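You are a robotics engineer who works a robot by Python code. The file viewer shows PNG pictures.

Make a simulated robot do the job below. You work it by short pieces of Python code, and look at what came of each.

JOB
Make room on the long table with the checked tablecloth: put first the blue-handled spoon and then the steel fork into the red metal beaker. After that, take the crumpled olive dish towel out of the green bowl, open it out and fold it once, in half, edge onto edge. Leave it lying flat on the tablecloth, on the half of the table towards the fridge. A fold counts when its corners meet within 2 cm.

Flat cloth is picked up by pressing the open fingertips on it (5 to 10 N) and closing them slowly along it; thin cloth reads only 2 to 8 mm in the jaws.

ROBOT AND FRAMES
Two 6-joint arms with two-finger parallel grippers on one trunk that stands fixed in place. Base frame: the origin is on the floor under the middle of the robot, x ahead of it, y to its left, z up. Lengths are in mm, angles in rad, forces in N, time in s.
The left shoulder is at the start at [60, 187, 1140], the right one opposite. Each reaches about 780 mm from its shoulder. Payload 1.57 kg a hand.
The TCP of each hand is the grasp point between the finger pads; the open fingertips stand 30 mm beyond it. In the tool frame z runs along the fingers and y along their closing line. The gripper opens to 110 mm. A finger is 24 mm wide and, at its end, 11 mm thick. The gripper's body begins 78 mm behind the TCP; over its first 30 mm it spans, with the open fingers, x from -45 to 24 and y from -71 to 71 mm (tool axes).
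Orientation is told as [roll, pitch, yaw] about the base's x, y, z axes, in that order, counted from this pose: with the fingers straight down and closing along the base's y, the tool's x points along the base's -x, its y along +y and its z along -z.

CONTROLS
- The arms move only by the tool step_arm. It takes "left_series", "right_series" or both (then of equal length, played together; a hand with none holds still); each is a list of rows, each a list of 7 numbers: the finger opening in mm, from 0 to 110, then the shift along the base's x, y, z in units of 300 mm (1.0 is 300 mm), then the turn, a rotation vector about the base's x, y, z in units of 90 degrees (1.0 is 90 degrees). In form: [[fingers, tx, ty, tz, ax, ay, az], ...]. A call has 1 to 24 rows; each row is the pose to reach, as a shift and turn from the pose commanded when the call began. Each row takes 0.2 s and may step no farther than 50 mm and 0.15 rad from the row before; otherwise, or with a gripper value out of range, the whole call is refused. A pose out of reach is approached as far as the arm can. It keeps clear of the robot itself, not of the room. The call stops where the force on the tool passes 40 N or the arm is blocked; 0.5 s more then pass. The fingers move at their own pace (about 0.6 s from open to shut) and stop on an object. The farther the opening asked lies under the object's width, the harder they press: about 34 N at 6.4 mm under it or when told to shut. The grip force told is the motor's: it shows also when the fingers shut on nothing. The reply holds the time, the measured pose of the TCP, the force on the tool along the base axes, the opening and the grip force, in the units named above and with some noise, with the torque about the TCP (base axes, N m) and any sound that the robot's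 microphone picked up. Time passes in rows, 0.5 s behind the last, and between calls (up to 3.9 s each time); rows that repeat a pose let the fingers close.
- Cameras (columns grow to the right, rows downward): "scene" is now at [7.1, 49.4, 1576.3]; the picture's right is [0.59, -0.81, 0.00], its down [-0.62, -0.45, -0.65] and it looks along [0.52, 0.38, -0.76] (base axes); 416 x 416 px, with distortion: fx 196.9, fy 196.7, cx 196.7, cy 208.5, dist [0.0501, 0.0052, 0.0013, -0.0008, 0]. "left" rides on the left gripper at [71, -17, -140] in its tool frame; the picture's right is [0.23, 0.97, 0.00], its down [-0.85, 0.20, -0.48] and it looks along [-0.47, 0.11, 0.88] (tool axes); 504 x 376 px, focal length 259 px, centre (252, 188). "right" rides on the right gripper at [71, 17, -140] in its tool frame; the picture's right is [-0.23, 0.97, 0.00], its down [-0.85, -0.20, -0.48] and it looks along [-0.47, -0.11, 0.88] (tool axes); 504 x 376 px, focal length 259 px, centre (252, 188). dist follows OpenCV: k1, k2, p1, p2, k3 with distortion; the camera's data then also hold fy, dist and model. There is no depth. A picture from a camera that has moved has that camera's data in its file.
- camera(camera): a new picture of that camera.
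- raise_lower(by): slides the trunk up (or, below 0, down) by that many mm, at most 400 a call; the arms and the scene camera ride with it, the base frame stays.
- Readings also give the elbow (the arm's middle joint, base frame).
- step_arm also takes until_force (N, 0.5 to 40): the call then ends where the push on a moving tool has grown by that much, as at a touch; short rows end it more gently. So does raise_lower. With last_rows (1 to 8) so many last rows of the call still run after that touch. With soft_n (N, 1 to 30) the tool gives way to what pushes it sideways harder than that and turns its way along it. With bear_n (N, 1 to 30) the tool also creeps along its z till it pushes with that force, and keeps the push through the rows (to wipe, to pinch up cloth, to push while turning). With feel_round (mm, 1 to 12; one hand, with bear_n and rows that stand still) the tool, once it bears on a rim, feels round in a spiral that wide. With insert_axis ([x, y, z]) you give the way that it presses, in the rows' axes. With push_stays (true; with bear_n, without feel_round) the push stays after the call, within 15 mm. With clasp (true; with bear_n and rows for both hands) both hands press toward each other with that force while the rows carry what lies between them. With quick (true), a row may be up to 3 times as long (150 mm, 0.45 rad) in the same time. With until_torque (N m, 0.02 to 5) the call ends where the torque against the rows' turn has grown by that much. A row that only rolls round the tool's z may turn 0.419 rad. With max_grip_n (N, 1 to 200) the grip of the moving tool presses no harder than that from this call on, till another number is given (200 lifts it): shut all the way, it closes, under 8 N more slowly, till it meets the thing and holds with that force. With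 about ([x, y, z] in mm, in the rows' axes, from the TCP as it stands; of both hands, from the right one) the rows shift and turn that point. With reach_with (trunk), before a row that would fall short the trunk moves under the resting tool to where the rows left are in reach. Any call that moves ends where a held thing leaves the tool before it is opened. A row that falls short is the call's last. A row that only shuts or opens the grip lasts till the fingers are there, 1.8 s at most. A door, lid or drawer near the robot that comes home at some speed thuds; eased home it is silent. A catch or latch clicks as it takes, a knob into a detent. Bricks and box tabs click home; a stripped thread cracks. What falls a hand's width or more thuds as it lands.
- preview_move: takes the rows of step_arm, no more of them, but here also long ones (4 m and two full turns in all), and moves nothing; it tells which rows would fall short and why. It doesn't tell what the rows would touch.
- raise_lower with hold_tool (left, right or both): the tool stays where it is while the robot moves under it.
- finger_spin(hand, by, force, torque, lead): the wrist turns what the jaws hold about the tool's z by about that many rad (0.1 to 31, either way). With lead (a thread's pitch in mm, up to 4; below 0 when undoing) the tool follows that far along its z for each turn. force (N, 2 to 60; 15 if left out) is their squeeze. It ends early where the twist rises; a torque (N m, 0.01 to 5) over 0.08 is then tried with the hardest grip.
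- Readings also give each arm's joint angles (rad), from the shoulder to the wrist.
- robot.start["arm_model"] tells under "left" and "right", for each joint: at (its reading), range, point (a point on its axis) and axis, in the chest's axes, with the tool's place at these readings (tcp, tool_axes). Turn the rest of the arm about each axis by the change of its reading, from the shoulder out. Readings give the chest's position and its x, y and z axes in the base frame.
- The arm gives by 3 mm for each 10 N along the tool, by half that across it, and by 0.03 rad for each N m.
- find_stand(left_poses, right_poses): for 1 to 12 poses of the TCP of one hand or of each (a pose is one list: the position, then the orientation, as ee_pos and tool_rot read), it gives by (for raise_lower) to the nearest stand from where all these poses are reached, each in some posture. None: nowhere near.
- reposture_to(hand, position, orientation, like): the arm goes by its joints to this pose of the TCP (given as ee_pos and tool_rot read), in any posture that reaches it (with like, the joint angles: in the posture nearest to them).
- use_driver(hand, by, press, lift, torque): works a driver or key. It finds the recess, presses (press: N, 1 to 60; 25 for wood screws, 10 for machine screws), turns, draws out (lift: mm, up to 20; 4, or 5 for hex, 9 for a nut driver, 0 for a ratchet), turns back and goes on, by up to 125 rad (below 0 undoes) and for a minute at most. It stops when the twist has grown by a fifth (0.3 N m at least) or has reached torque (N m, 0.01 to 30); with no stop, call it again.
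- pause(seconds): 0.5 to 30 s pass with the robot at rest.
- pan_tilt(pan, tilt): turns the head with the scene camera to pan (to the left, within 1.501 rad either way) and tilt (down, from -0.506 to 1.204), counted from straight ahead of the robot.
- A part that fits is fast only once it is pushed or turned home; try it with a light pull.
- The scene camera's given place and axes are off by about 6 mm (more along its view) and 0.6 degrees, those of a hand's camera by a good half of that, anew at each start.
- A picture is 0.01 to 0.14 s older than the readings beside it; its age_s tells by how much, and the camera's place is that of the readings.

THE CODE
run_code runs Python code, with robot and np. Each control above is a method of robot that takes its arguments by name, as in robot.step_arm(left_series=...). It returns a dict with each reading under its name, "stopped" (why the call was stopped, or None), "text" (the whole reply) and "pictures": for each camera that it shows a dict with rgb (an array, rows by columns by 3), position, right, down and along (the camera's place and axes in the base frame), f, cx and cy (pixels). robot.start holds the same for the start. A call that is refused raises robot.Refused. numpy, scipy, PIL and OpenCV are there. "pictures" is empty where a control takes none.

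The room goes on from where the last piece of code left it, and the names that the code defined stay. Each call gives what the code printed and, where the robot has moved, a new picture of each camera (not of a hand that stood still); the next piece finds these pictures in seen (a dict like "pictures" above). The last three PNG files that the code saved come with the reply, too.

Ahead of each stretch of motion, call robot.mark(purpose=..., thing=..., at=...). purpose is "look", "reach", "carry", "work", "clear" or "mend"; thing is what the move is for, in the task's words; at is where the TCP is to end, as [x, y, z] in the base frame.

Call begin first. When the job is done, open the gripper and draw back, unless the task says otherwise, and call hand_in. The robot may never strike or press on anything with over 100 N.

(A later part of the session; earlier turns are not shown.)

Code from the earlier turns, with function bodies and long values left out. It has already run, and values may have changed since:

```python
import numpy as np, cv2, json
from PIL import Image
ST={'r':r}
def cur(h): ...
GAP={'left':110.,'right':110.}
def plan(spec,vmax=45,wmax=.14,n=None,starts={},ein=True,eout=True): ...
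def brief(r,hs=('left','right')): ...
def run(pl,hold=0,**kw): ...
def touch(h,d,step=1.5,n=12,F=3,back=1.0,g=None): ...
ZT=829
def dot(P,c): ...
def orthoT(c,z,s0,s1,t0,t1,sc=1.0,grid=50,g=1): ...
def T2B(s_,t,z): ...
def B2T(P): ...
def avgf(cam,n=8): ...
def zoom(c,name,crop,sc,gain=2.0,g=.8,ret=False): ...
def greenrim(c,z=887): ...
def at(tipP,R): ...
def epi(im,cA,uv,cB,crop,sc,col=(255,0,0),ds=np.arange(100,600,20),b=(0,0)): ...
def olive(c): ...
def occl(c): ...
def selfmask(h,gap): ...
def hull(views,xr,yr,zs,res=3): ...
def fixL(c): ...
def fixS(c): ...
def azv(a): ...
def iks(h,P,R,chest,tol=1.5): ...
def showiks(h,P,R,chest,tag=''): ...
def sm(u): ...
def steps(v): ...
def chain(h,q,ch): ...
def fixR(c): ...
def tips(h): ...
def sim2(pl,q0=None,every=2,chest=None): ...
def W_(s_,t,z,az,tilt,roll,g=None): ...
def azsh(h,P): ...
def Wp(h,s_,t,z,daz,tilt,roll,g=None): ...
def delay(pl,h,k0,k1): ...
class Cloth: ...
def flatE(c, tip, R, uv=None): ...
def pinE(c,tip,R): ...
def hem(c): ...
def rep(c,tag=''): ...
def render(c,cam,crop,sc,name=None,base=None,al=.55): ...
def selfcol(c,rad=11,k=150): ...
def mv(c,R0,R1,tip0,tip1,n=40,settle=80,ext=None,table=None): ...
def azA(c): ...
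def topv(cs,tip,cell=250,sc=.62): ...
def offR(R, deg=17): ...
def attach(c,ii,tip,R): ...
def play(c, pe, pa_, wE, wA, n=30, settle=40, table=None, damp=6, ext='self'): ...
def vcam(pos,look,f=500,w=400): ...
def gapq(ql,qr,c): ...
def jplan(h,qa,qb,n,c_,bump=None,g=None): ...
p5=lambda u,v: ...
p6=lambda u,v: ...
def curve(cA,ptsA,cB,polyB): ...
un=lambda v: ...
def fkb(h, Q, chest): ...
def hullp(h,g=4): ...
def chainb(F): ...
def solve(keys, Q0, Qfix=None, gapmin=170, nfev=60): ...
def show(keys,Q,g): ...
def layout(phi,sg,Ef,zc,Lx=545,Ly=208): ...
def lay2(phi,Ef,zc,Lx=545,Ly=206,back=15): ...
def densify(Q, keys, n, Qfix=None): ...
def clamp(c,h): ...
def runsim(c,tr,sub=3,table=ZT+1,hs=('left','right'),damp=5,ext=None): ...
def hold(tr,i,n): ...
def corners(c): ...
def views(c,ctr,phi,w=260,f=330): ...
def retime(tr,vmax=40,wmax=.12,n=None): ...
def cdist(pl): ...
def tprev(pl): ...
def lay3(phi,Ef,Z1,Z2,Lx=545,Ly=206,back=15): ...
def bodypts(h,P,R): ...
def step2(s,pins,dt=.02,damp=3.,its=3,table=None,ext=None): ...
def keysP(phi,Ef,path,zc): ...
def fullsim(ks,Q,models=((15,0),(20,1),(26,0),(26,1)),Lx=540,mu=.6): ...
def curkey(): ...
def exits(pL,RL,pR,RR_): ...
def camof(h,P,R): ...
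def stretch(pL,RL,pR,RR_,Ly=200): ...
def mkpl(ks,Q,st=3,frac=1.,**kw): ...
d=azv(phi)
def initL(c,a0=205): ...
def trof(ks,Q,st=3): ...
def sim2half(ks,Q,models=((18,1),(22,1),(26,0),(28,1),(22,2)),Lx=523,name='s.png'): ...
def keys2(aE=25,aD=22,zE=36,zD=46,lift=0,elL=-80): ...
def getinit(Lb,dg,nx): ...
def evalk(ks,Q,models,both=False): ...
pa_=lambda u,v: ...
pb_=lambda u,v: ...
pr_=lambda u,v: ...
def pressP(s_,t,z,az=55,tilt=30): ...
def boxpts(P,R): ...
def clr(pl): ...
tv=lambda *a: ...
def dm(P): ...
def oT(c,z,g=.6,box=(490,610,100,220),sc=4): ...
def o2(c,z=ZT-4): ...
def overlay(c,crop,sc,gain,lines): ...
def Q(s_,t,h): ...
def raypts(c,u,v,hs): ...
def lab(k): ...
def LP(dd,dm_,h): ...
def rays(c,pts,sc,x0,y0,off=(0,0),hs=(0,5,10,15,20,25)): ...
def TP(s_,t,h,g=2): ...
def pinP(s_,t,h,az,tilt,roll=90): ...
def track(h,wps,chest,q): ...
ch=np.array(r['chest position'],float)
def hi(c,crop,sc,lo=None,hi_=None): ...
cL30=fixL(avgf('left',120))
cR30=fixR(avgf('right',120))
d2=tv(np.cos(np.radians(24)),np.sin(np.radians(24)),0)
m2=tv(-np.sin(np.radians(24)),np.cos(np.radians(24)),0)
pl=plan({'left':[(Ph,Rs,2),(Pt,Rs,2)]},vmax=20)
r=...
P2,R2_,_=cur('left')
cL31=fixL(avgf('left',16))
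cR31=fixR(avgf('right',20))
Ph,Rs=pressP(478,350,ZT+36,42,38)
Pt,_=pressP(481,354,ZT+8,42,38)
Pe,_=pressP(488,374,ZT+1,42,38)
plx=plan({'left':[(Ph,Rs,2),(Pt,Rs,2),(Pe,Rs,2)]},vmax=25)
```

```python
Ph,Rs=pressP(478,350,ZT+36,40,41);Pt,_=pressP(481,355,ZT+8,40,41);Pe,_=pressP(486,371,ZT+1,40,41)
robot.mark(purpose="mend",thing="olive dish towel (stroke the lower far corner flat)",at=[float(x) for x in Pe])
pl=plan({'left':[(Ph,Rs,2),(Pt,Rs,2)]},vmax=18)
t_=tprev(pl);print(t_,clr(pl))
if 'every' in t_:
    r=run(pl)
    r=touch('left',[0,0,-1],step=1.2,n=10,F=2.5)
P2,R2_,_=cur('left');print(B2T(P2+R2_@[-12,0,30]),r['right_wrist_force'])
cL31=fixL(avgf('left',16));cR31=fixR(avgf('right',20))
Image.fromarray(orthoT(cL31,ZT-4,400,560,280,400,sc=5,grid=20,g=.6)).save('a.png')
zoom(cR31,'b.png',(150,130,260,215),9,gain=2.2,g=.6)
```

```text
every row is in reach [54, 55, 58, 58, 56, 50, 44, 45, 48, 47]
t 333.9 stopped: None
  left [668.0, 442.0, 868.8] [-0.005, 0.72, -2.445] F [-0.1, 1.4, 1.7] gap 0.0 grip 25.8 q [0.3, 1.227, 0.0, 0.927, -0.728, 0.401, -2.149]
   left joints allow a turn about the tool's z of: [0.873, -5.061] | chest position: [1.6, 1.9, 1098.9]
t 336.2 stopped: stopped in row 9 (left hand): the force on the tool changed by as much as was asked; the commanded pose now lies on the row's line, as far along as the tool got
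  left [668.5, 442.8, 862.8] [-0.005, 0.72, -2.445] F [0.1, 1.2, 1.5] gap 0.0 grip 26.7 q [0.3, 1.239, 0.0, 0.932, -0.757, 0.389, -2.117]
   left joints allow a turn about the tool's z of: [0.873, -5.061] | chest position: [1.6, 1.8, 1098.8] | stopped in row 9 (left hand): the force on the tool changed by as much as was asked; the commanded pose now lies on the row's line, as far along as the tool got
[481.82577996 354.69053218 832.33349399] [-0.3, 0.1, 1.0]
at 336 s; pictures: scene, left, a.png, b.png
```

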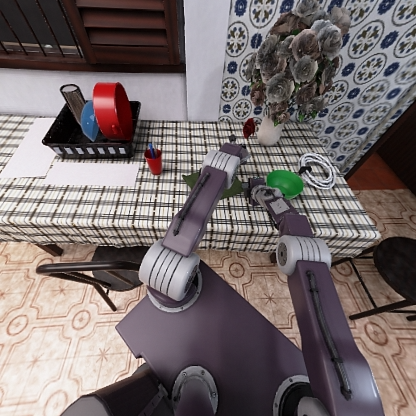

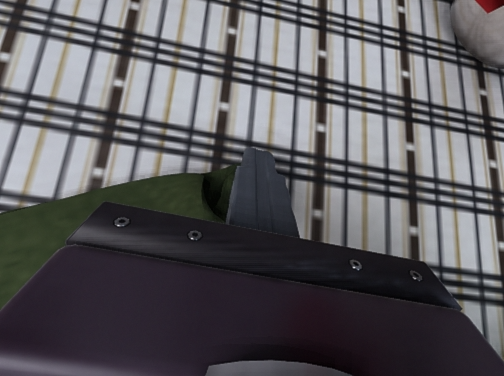

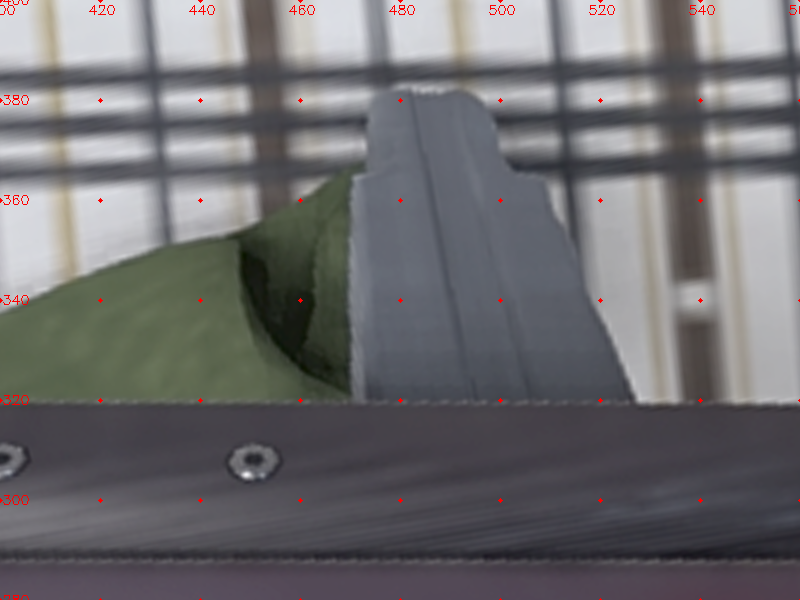

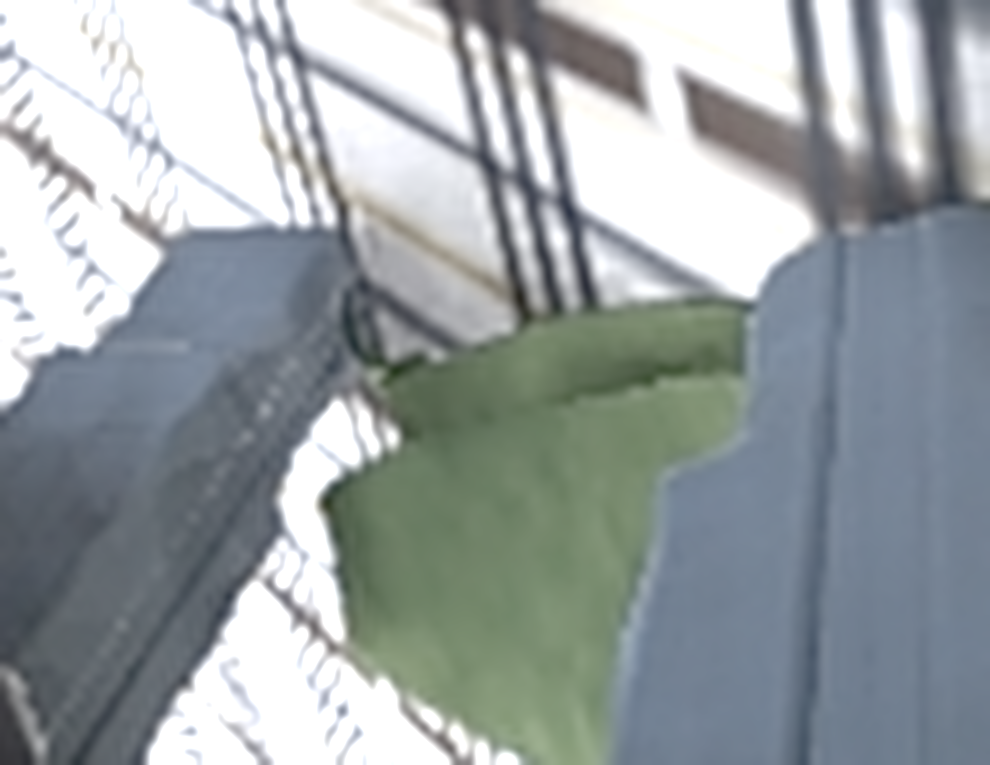

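```python
v=16*tv(np.cos(np.radians(70)),np.sin(np.radians(70)),0)
rows=[[2,*((v*k+np.array([0,0,z]))/300),0,0,0] for k,z in ((0.02,-.8),(.18,-1.),(.42,-1.2),(.68,-1.4),(.9,-1.5),(1,-1.5))]
r=robot.step_arm(left_series=[list(map(float,x)) for x in rows]);ST['r']=r;brief(r,['left'])
P2,R2_,_=cur('left');print(B2T(P2+R2_@[-12,0,30]),r['right_wrist_force'])
cL32=fixL(avgf('left',16));cR32=fixR(avgf('right',20))
Image.fromarray(np.hstack([orthoT(c,ZT-4,400,540,300,410,sc=5,grid=20,g=.6) for c in (cL31,cL32)])).save('a.png')
zoom(cR32,'b.png',(150,130,260,215),9,gain=2.2,g=.6)
```

```text
t 337.6 stopped: None
  left [683.6, 447.7, 862.6] [-0.004, 0.718, -2.446] F [-3.0, -1.1, 6.7] gap 0.0 grip 26.1 q [0.3, 1.337, 0.0, 0.719, -0.599, 0.48, -2.293]
   left joints allow a turn about the tool's z of: [0.698, -5.236] | chest position: [0.8, 1.3, 1098.9]
[487.84218677 369.33675488 832.11193402] [0.5, 0.5, 0.8]
at 338 s; pictures: scene, left, a.png, b.png
```

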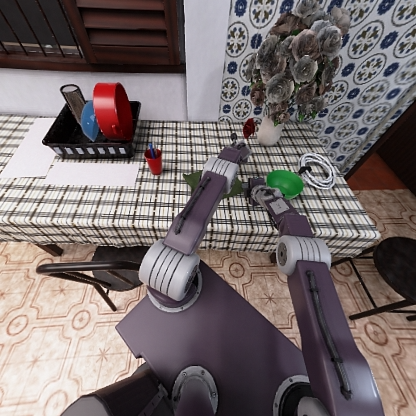

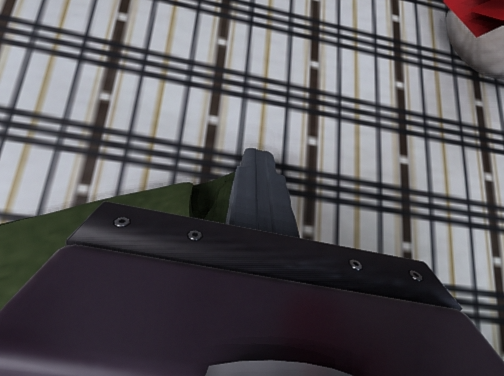

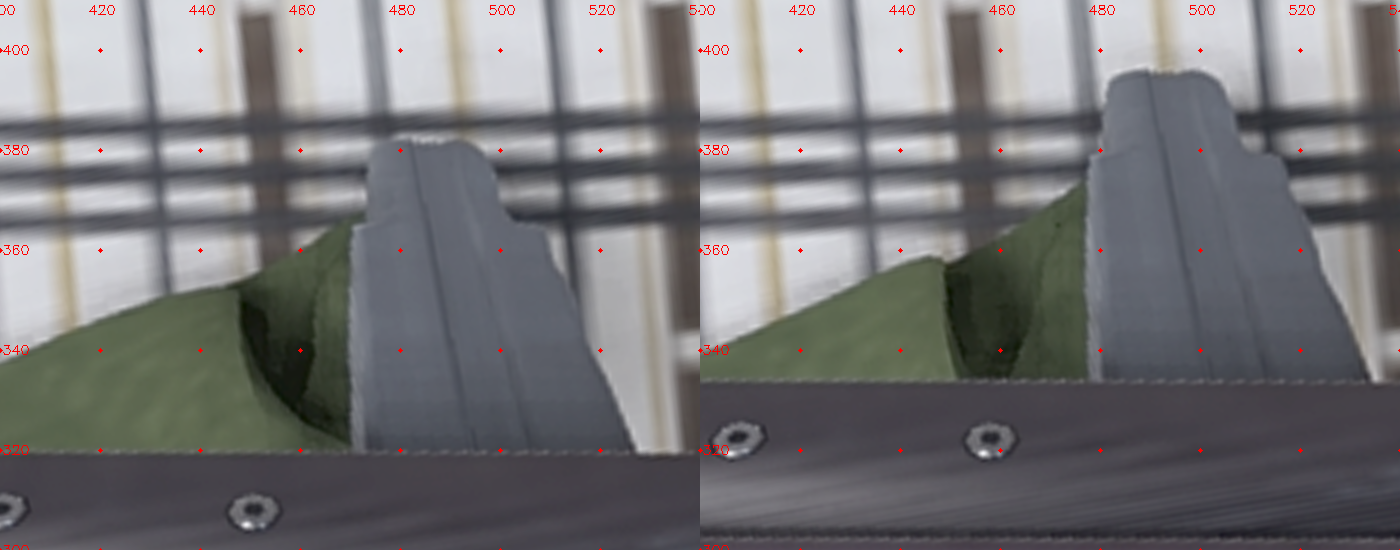

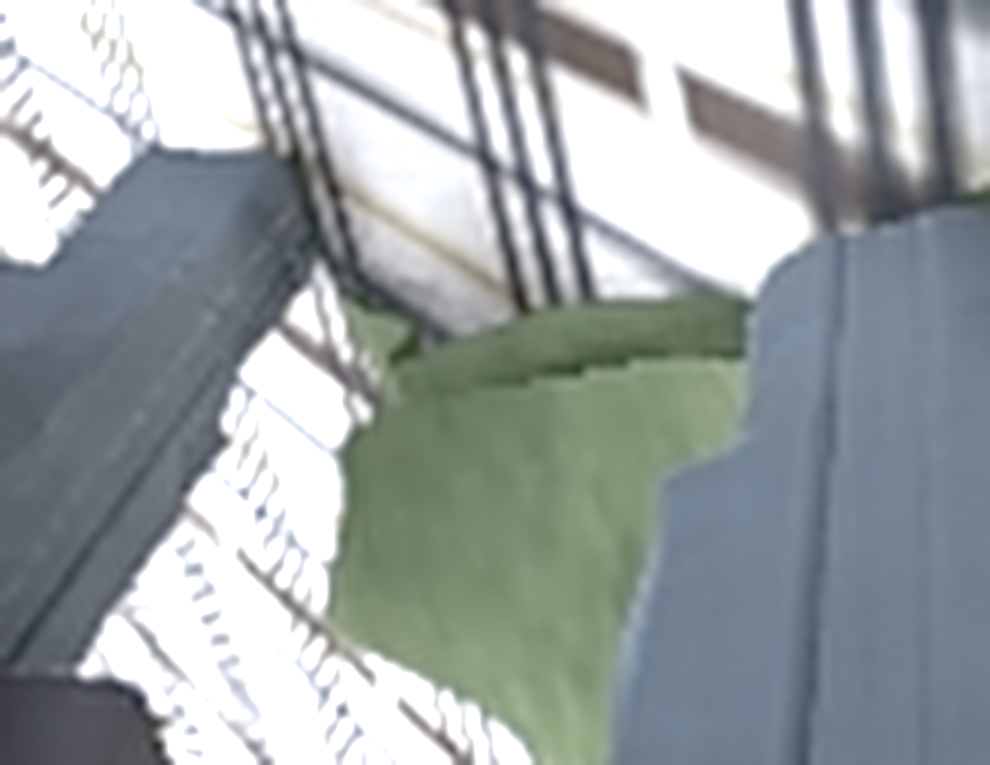

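```python
P1,R1,_=cur('left')
Pd,Rd=pressP(468,300,ZT+62,38,33)
robot.mark(purpose="mend",thing="olive dish towel (uncurl the upper far corner)",at=[float(x) for x in Pd])
pl=plan({'left':[(P1+np.array([0,0,22.]),R1,6),(P1+np.array([0,0,48.])+tv(-6,-16,0),R1,30),(Pd,Rd,62)]},vmax=22)
t_=tprev(pl);print(t_,clr(pl))
if 'every' in t_ and min(clr(pl))>25: r=run(pl)
cL33=fixL(avgf('left',40));cR33=fixR(avgf('right',40))
Image.fromarray(orthoT(cL33,ZT-4,380,560,270,410,sc=5.5,grid=20,g=.6)).save('a.png')
zoom(cR33,'b.png',(160,135,250,210),11,gain=2.2,g=.6)
print(B2T(cL33['position']))
```

```text
every row is in reach [54, 59, 58, 54, 52, 50, 43, 39]
t 339.6 stopped: None
  left [620.5, 421.8, 920.9] [0.003, 0.579, -2.478] F [0.3, 0.2, -0.8] gap 61.8 grip 0.0 q [0.323, 0.946, 0.0, 1.227, -0.428, 0.449, -2.464]
   left joints allow a turn about the tool's z of: [0.524, -5.411] | chest position: [1.8, 1.9, 1098.8]
[ 451.1679  275.854  1076.9   ]
at 340 s; pictures: scene, left, a.png, b.png
```

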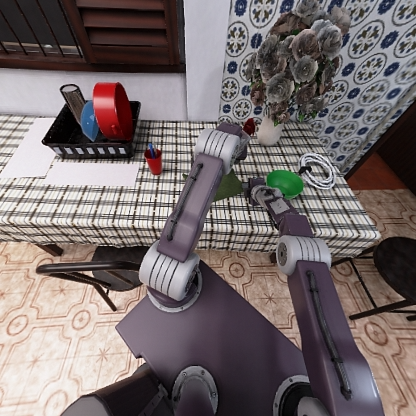

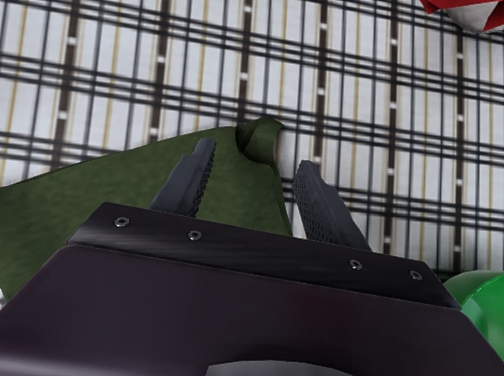

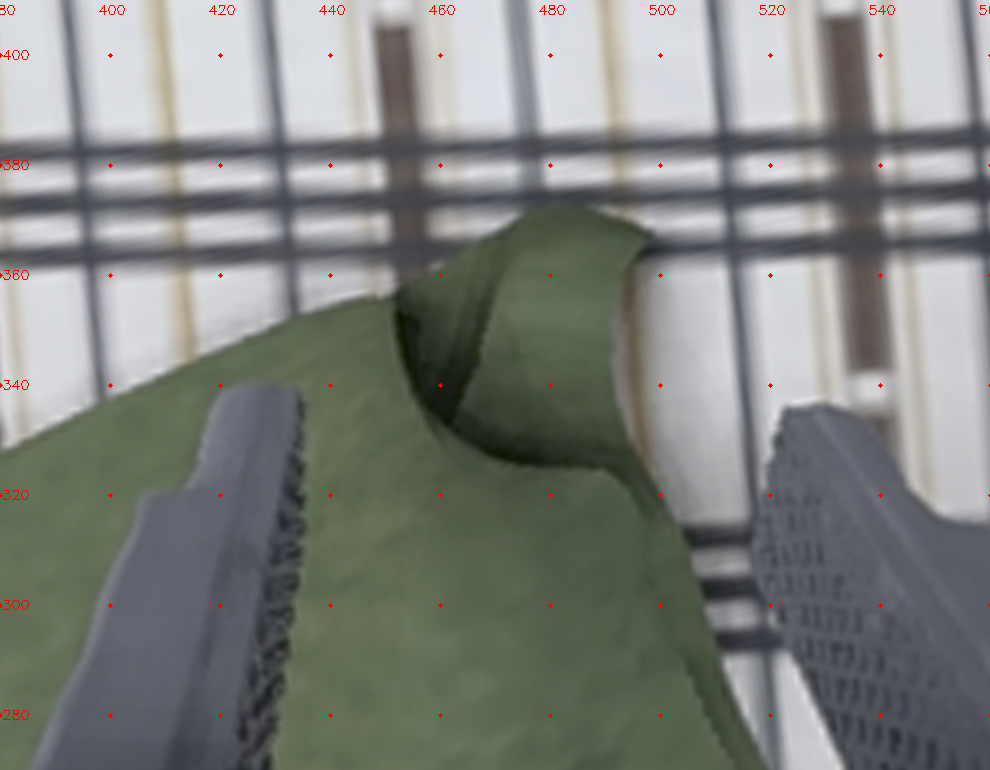

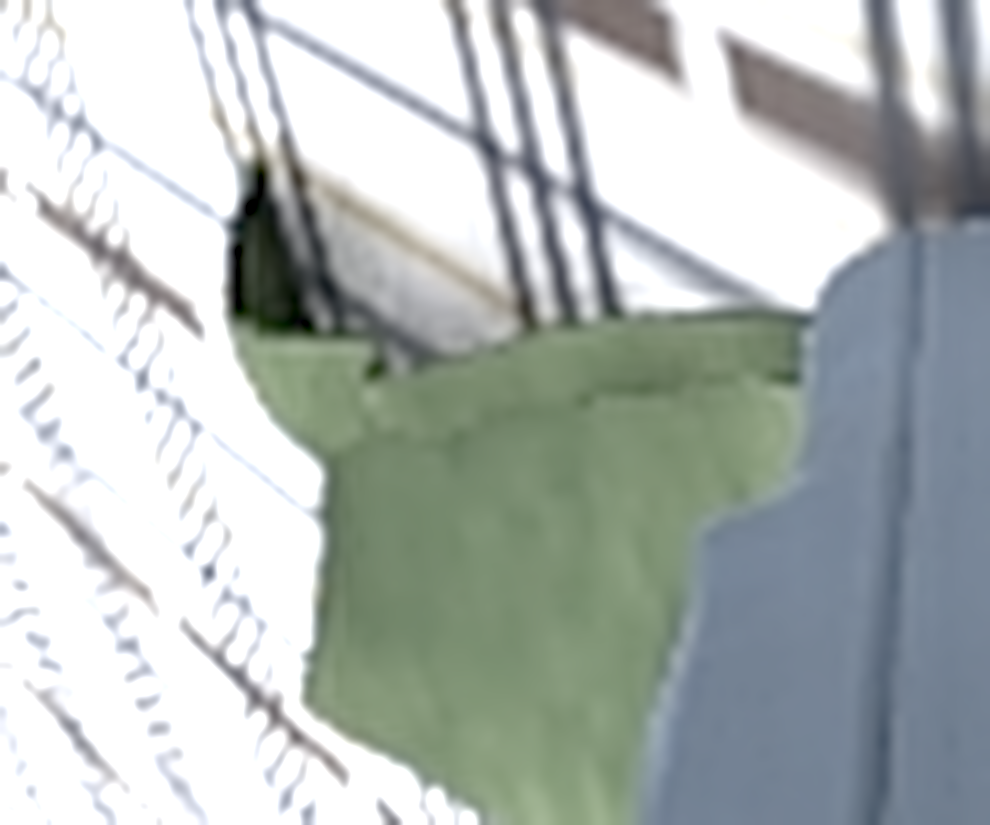

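```python
q0=np.array(ST['r']['left_joint angles'])
for az,tl in[(55,32),(60,32),(60,36),(64,36)]:
    Pe_,Re_=pressP(456,348,ZT+6,az,tl);print(az,tl,track('left',[(Pe_,Re_,2)],ch,q0))
zoom(cL33,'a.png',(215,105,305,195),10,gain=3.0,g=.8)
```

```text
55 32 (array([ 0.32,  1.51,  0.25, -0.4 ,  0.96, -2.34]), 1)
60 32 (array([ 0.3 ,  1.51,  0.25, -0.44,  0.98, -2.23]), 6)
60 36 (array([ 0.28,  1.45,  0.42, -0.56,  0.88, -2.1 ]), 0)
64 36 (array([ 0.27,  1.53,  0.25, -0.55,  0.98, -2.07]), 4)
at 340 s; pictures: a.png
```

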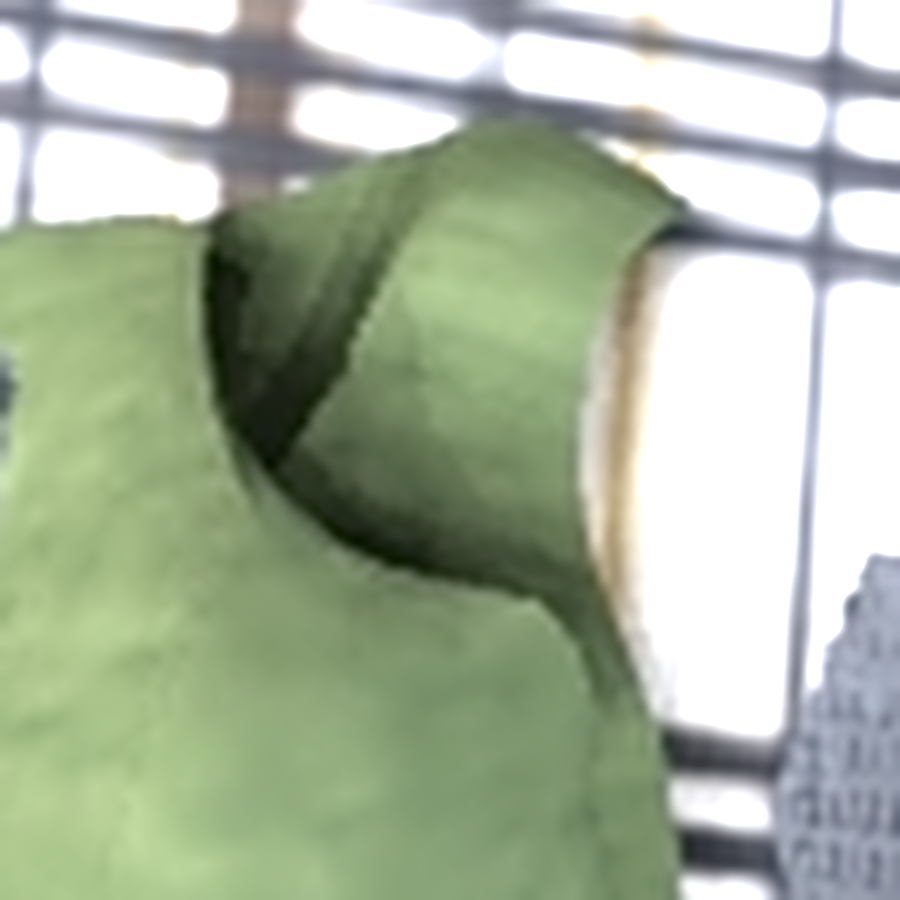

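```python
Pg,Rg=pressP(443,339,ZT+7.5,58,37);Ph,_=pressP(443,338,ZT+34,58,37)
robot.mark(purpose="mend",thing="olive dish towel (pinch the upper layer's curl)",at=[float(x) for x in Pg])
pl=plan({'left':[(Ph,Rg,29),(Pg,Rg,28)]},vmax=16)
t_=tprev(pl);print(t_,clr(pl))
if 'every' in t_ and min(clr(pl))>25: r=run(pl)
P2,R2_,_=cur('left');print(B2T(P2+R2_@[-12,0,30]))
cL34=fixL(avgf('left',20));cR34=fixR(avgf('right',20))
zoom(cL34,'a.png',(190,120,340,240),6,gain=3.0,g=.7)
zoom(cR34,'b.png',(150,135,250,220),10,gain=2.4,g=.6)
```

```text
every row is in reach [39, 43, 51, 59, 64, 66, 65, 62, 62]
t 341.6 stopped: None
  left [635.8, 462.2, 867.3] [-0.005, 0.642, -2.129] F [0.9, 0.8, 0.5] gap 28.7 grip 0.0 q [0.29, 1.269, 0.0, 0.798, -0.686, 0.686, -1.962]
   left joints allow a turn about the tool's z of: [1.047, -4.887] | chest position: [1.8, 1.9, 1098.8]
[443.32865437 339.30993353 836.08772618]
at 342 s; pictures: scene, left, a.png, b.png
```

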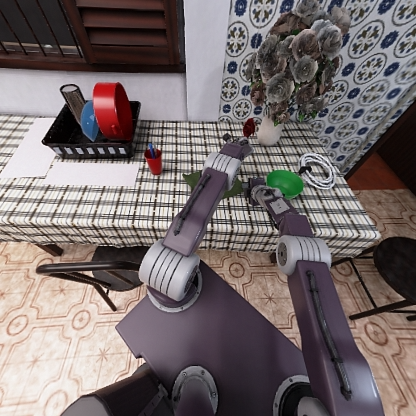

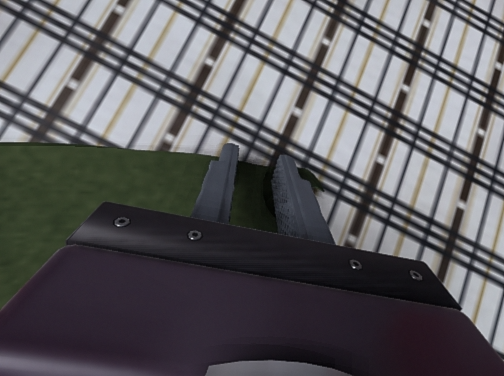

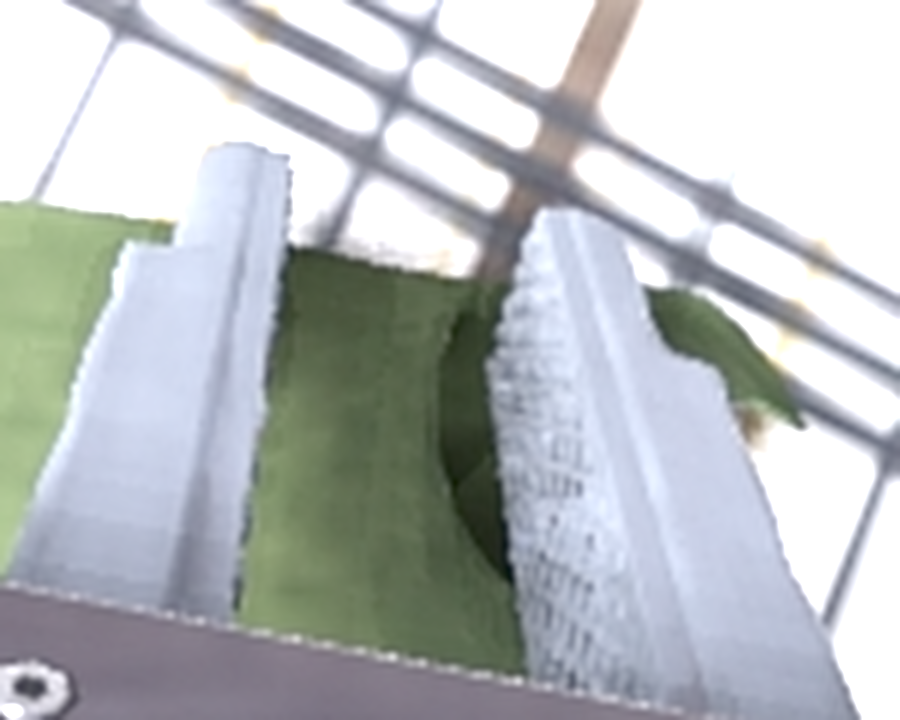

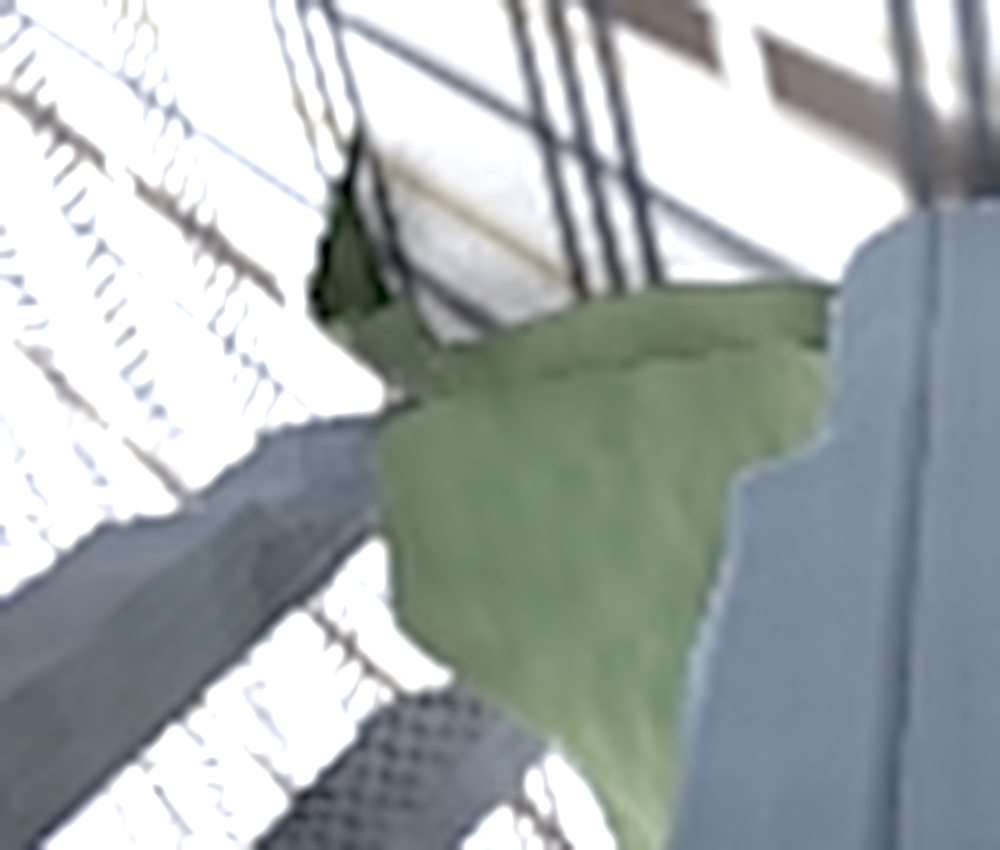

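```python
P1,R1,_=cur('left');cy=R1[:,1]*np.sign(R1[:,1]@d)
rows=[[g,*((cy*k+np.array([0,0,z]))/300),0,0,0] for g,k,z in[(23,1,-.8),(17,2.2,-1),(11,3.4,-1),(6,4.4,-.8),(1.5,5,-.6),(1.5,5.2,-.5)]]
r=robot.step_arm(left_series=[list(map(float,x)) for x in rows]);ST['r']=r;GAP['left']=1.5;brief(r,['left'])
cL35=fixL(avgf('left',12));cR35=fixR(avgf('right',12))
zoom(cL35,'a.png',(190,120,340,240),6,gain=3.0,g=.7)
zoom(cR35,'b.png',(150,135,250,220),10,gain=2.4,g=.6)
```

```text
t 343.0 stopped: stopped in row 3 (left hand): the held thing left the tool; the commanded pose is now the measured one
  left [639.9, 460.3, 866.6] [-0.01, 0.646, -2.128] F [-1.4, 1.0, 0.8] gap 11.0 grip 5.5 q [0.283, 1.292, 0.0, 0.75, -0.677, 0.712, -1.972]
   left joints allow a turn about the tool's z of: [1.047, -4.887] | chest position: [1.5, 1.8, 1098.8] | stopped in row 3 (left hand): the held thing left the tool; the commanded pose is now the measured one
at 343 s; pictures: scene, left, a.png, b.png
```

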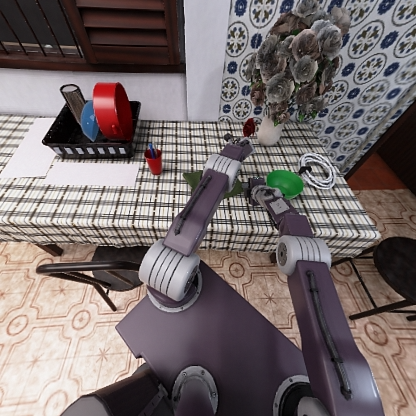

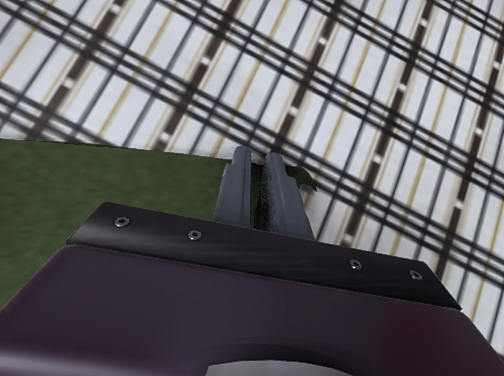

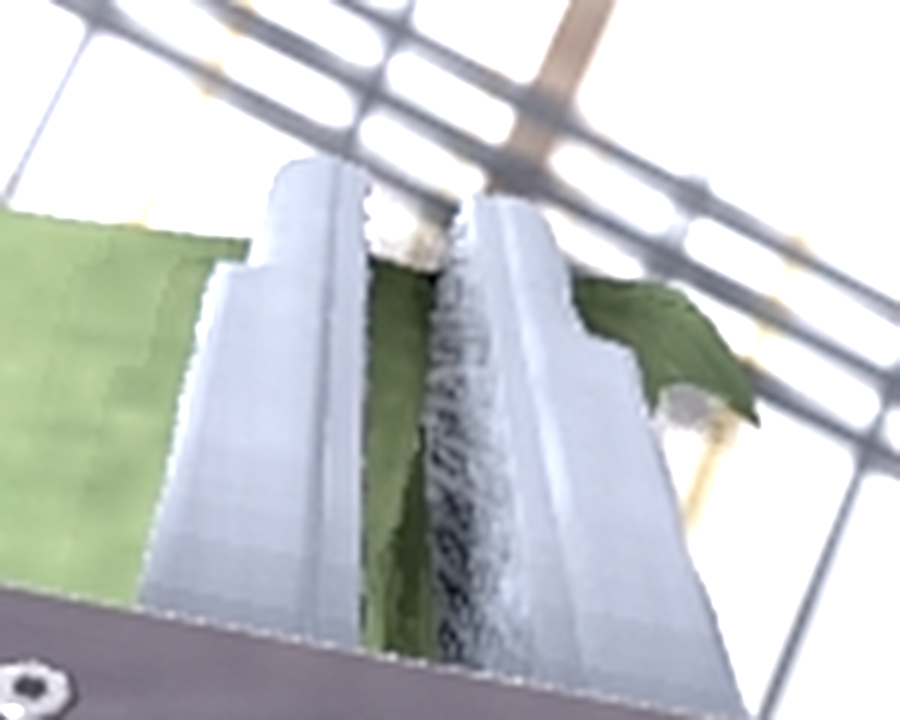

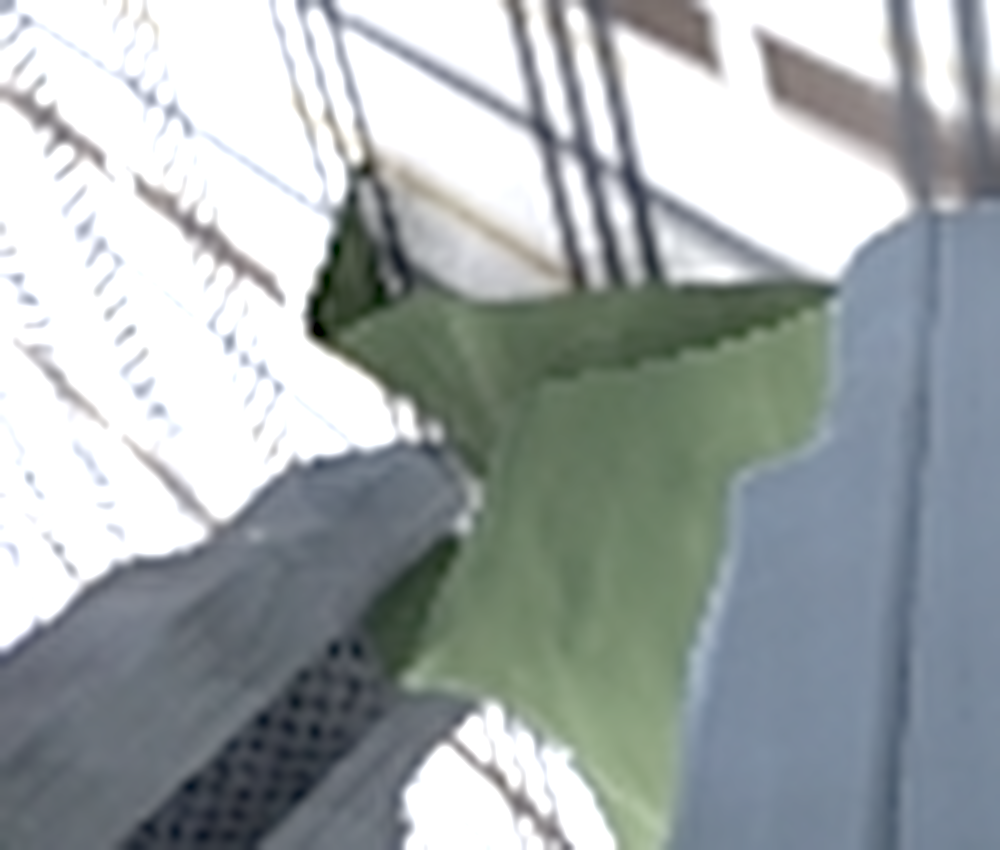

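```python
r=robot.step_arm(left_series=[[1.5,0,0,0,0,0,0]]);ST['r']=r;GAP['left']=1.5;brief(r,['left'])
cL35=fixL(avgf('left',12));cR35=fixR(avgf('right',12))
zoom(cL35,'a.png',(190,120,340,240),6,gain=3.0,g=.7)
zoom(cR35,'b.png',(150,135,250,220),10,gain=2.4,g=.6)
```

```text
t 343.9 stopped: None
  left [640.2, 459.9, 866.5] [-0.015, 0.646, -2.13] F [-1.0, 0.0, 0.4] gap 2.3 grip 33.7 q [0.281, 1.295, 0.0, 0.742, -0.672, 0.719, -1.977]
   left joints allow a turn about the tool's z of: [1.047, -4.887] | chest position: [1.6, 1.8, 1098.8]
at 344 s; pictures: scene, left, a.png, b.png
```

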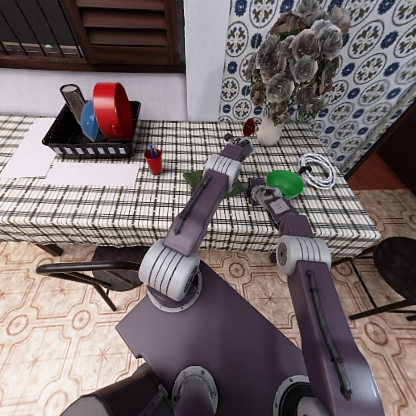

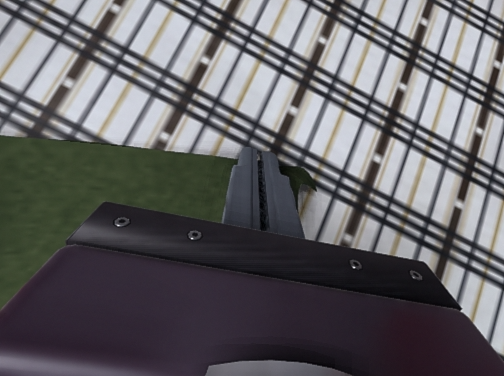

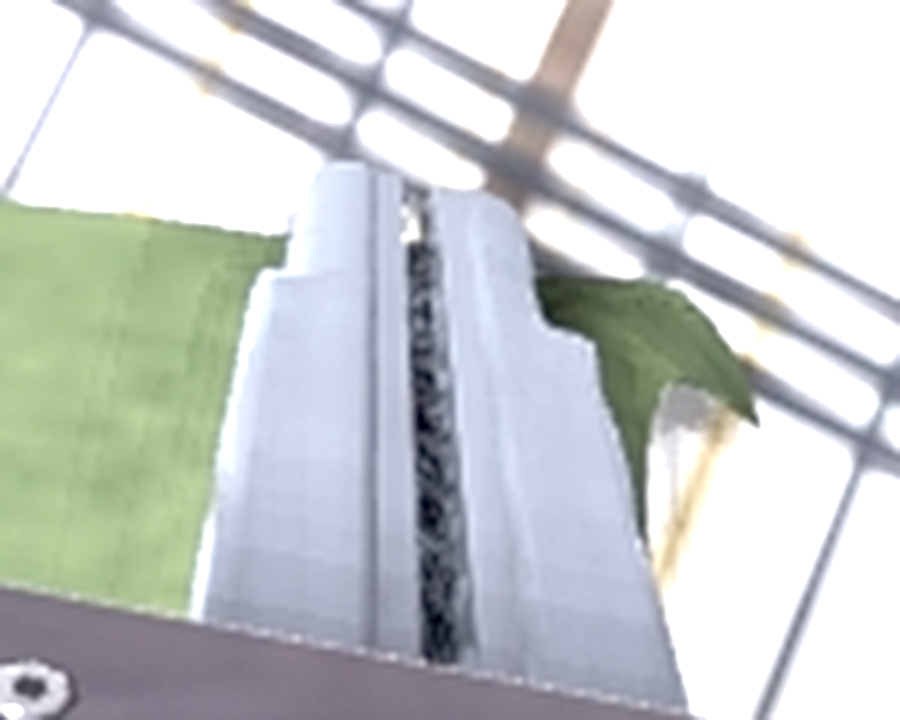

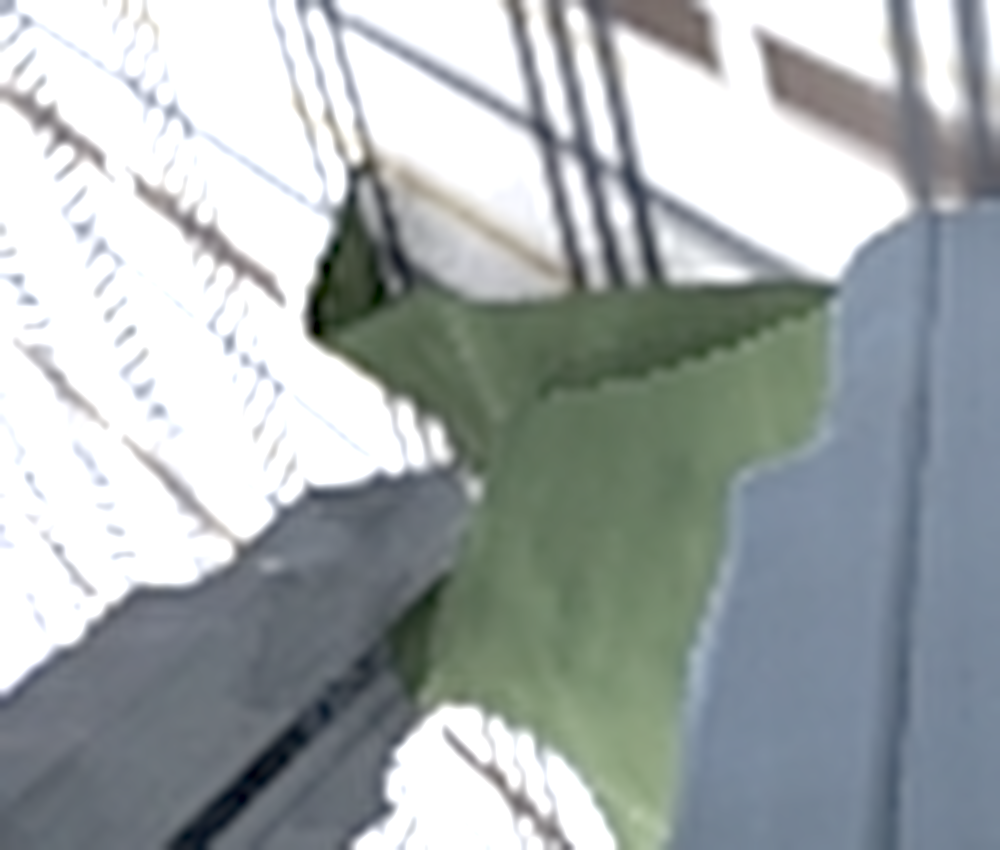

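```python
P1,R1,_=cur('left')
Pn=P1-17*d2-15*m2+np.array([0,0,42.])
robot.mark(purpose="mend",thing="olive dish towel (lift the upper far corner so it opens)",at=[float(x) for x in Pn])
pl=plan({'left':[(P1-5*d2-4*m2+np.array([0,0,18.]),R1,1.5),(Pn,R1,1.5)]},vmax=10,starts={'left':(P1,R1,1.5)})
r=run(pl)
P2,R2_,_=cur('left');print(B2T(P2+R2_@[-12,0,30]))
cL36=fixL(avgf('left',20));cR36=fixR(avgf('right',20))
zoom(cL36,'a.png',(170,110,340,240),5.5,gain=3.0,g=.7)
zoom(cR36,'b.png',(130,135,260,240),8,gain=2.4,g=.6)
```

```text
t 345.7 stopped: None
  left [616.5, 453.5, 907.5] [-0.012, 0.643, -2.13] F [-0.3, -1.1, -1.0] gap 2.3 grip 33.8 q [0.283, 1.079, 0.0, 1.033, -0.731, 0.66, -1.904]
   left joints allow a turn about the tool's z of: [1.047, -4.887] | chest position: [1.8, 1.8, 1098.8]
[437.35375087 318.90959604 876.29752323]
at 346 s; pictures: scene, left, a.png, b.png
```

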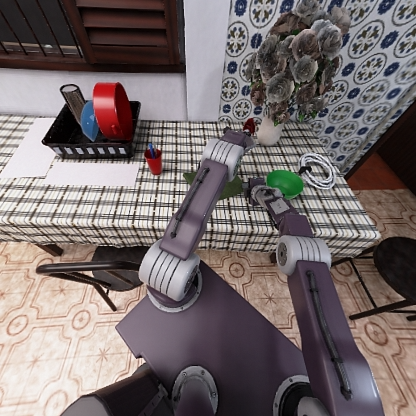

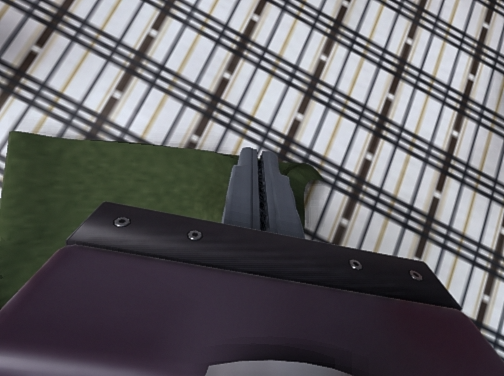

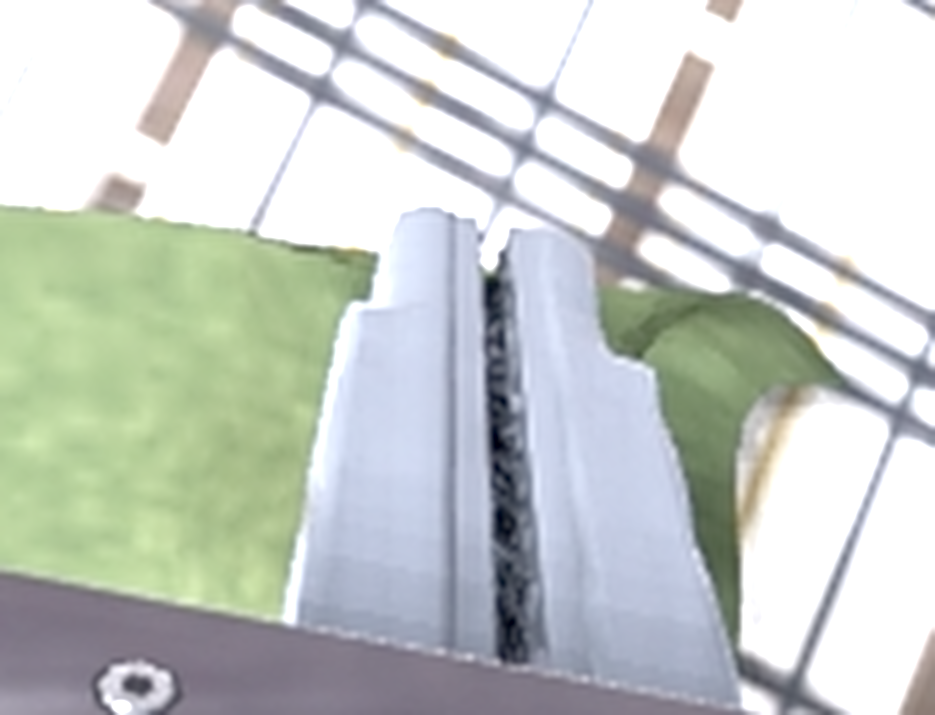

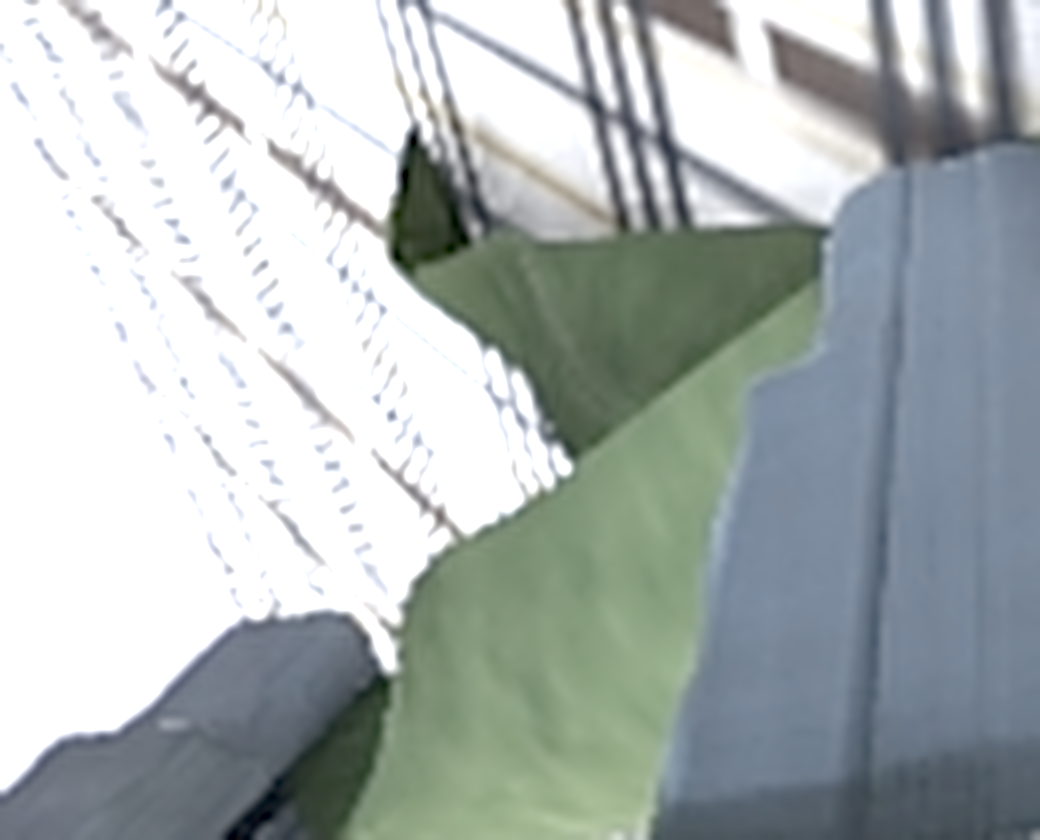

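```python
cR36=fixR(avgf('right',50));cS36=fixS(avgf('scene',20))
P2,R2_,_=cur('left')
offv=T2B(-3,2,0)-T2B(0,0,0)+np.array([0,0,-4.])
pad=[P2+R2_@[x,0,z]+offv for x,z in[(-12,-20),(-12,30),(12,30),(12,-20)]]
Image.fromarray(overlay(cR36,(130,185,240,275),10,2.6,[(pad,(255,0,0))])).save('a.png')
zoom(cR36,'b.png',(60,100,330,300),3.6,gain=1.8,g=.6)
Image.fromarray(orthoT(cS36,ZT,200,640,20,420,sc=2,grid=40,g=.7)).save('c.png')
```

```text
at 346 s; pictures: a.png, b.png, c.png
```

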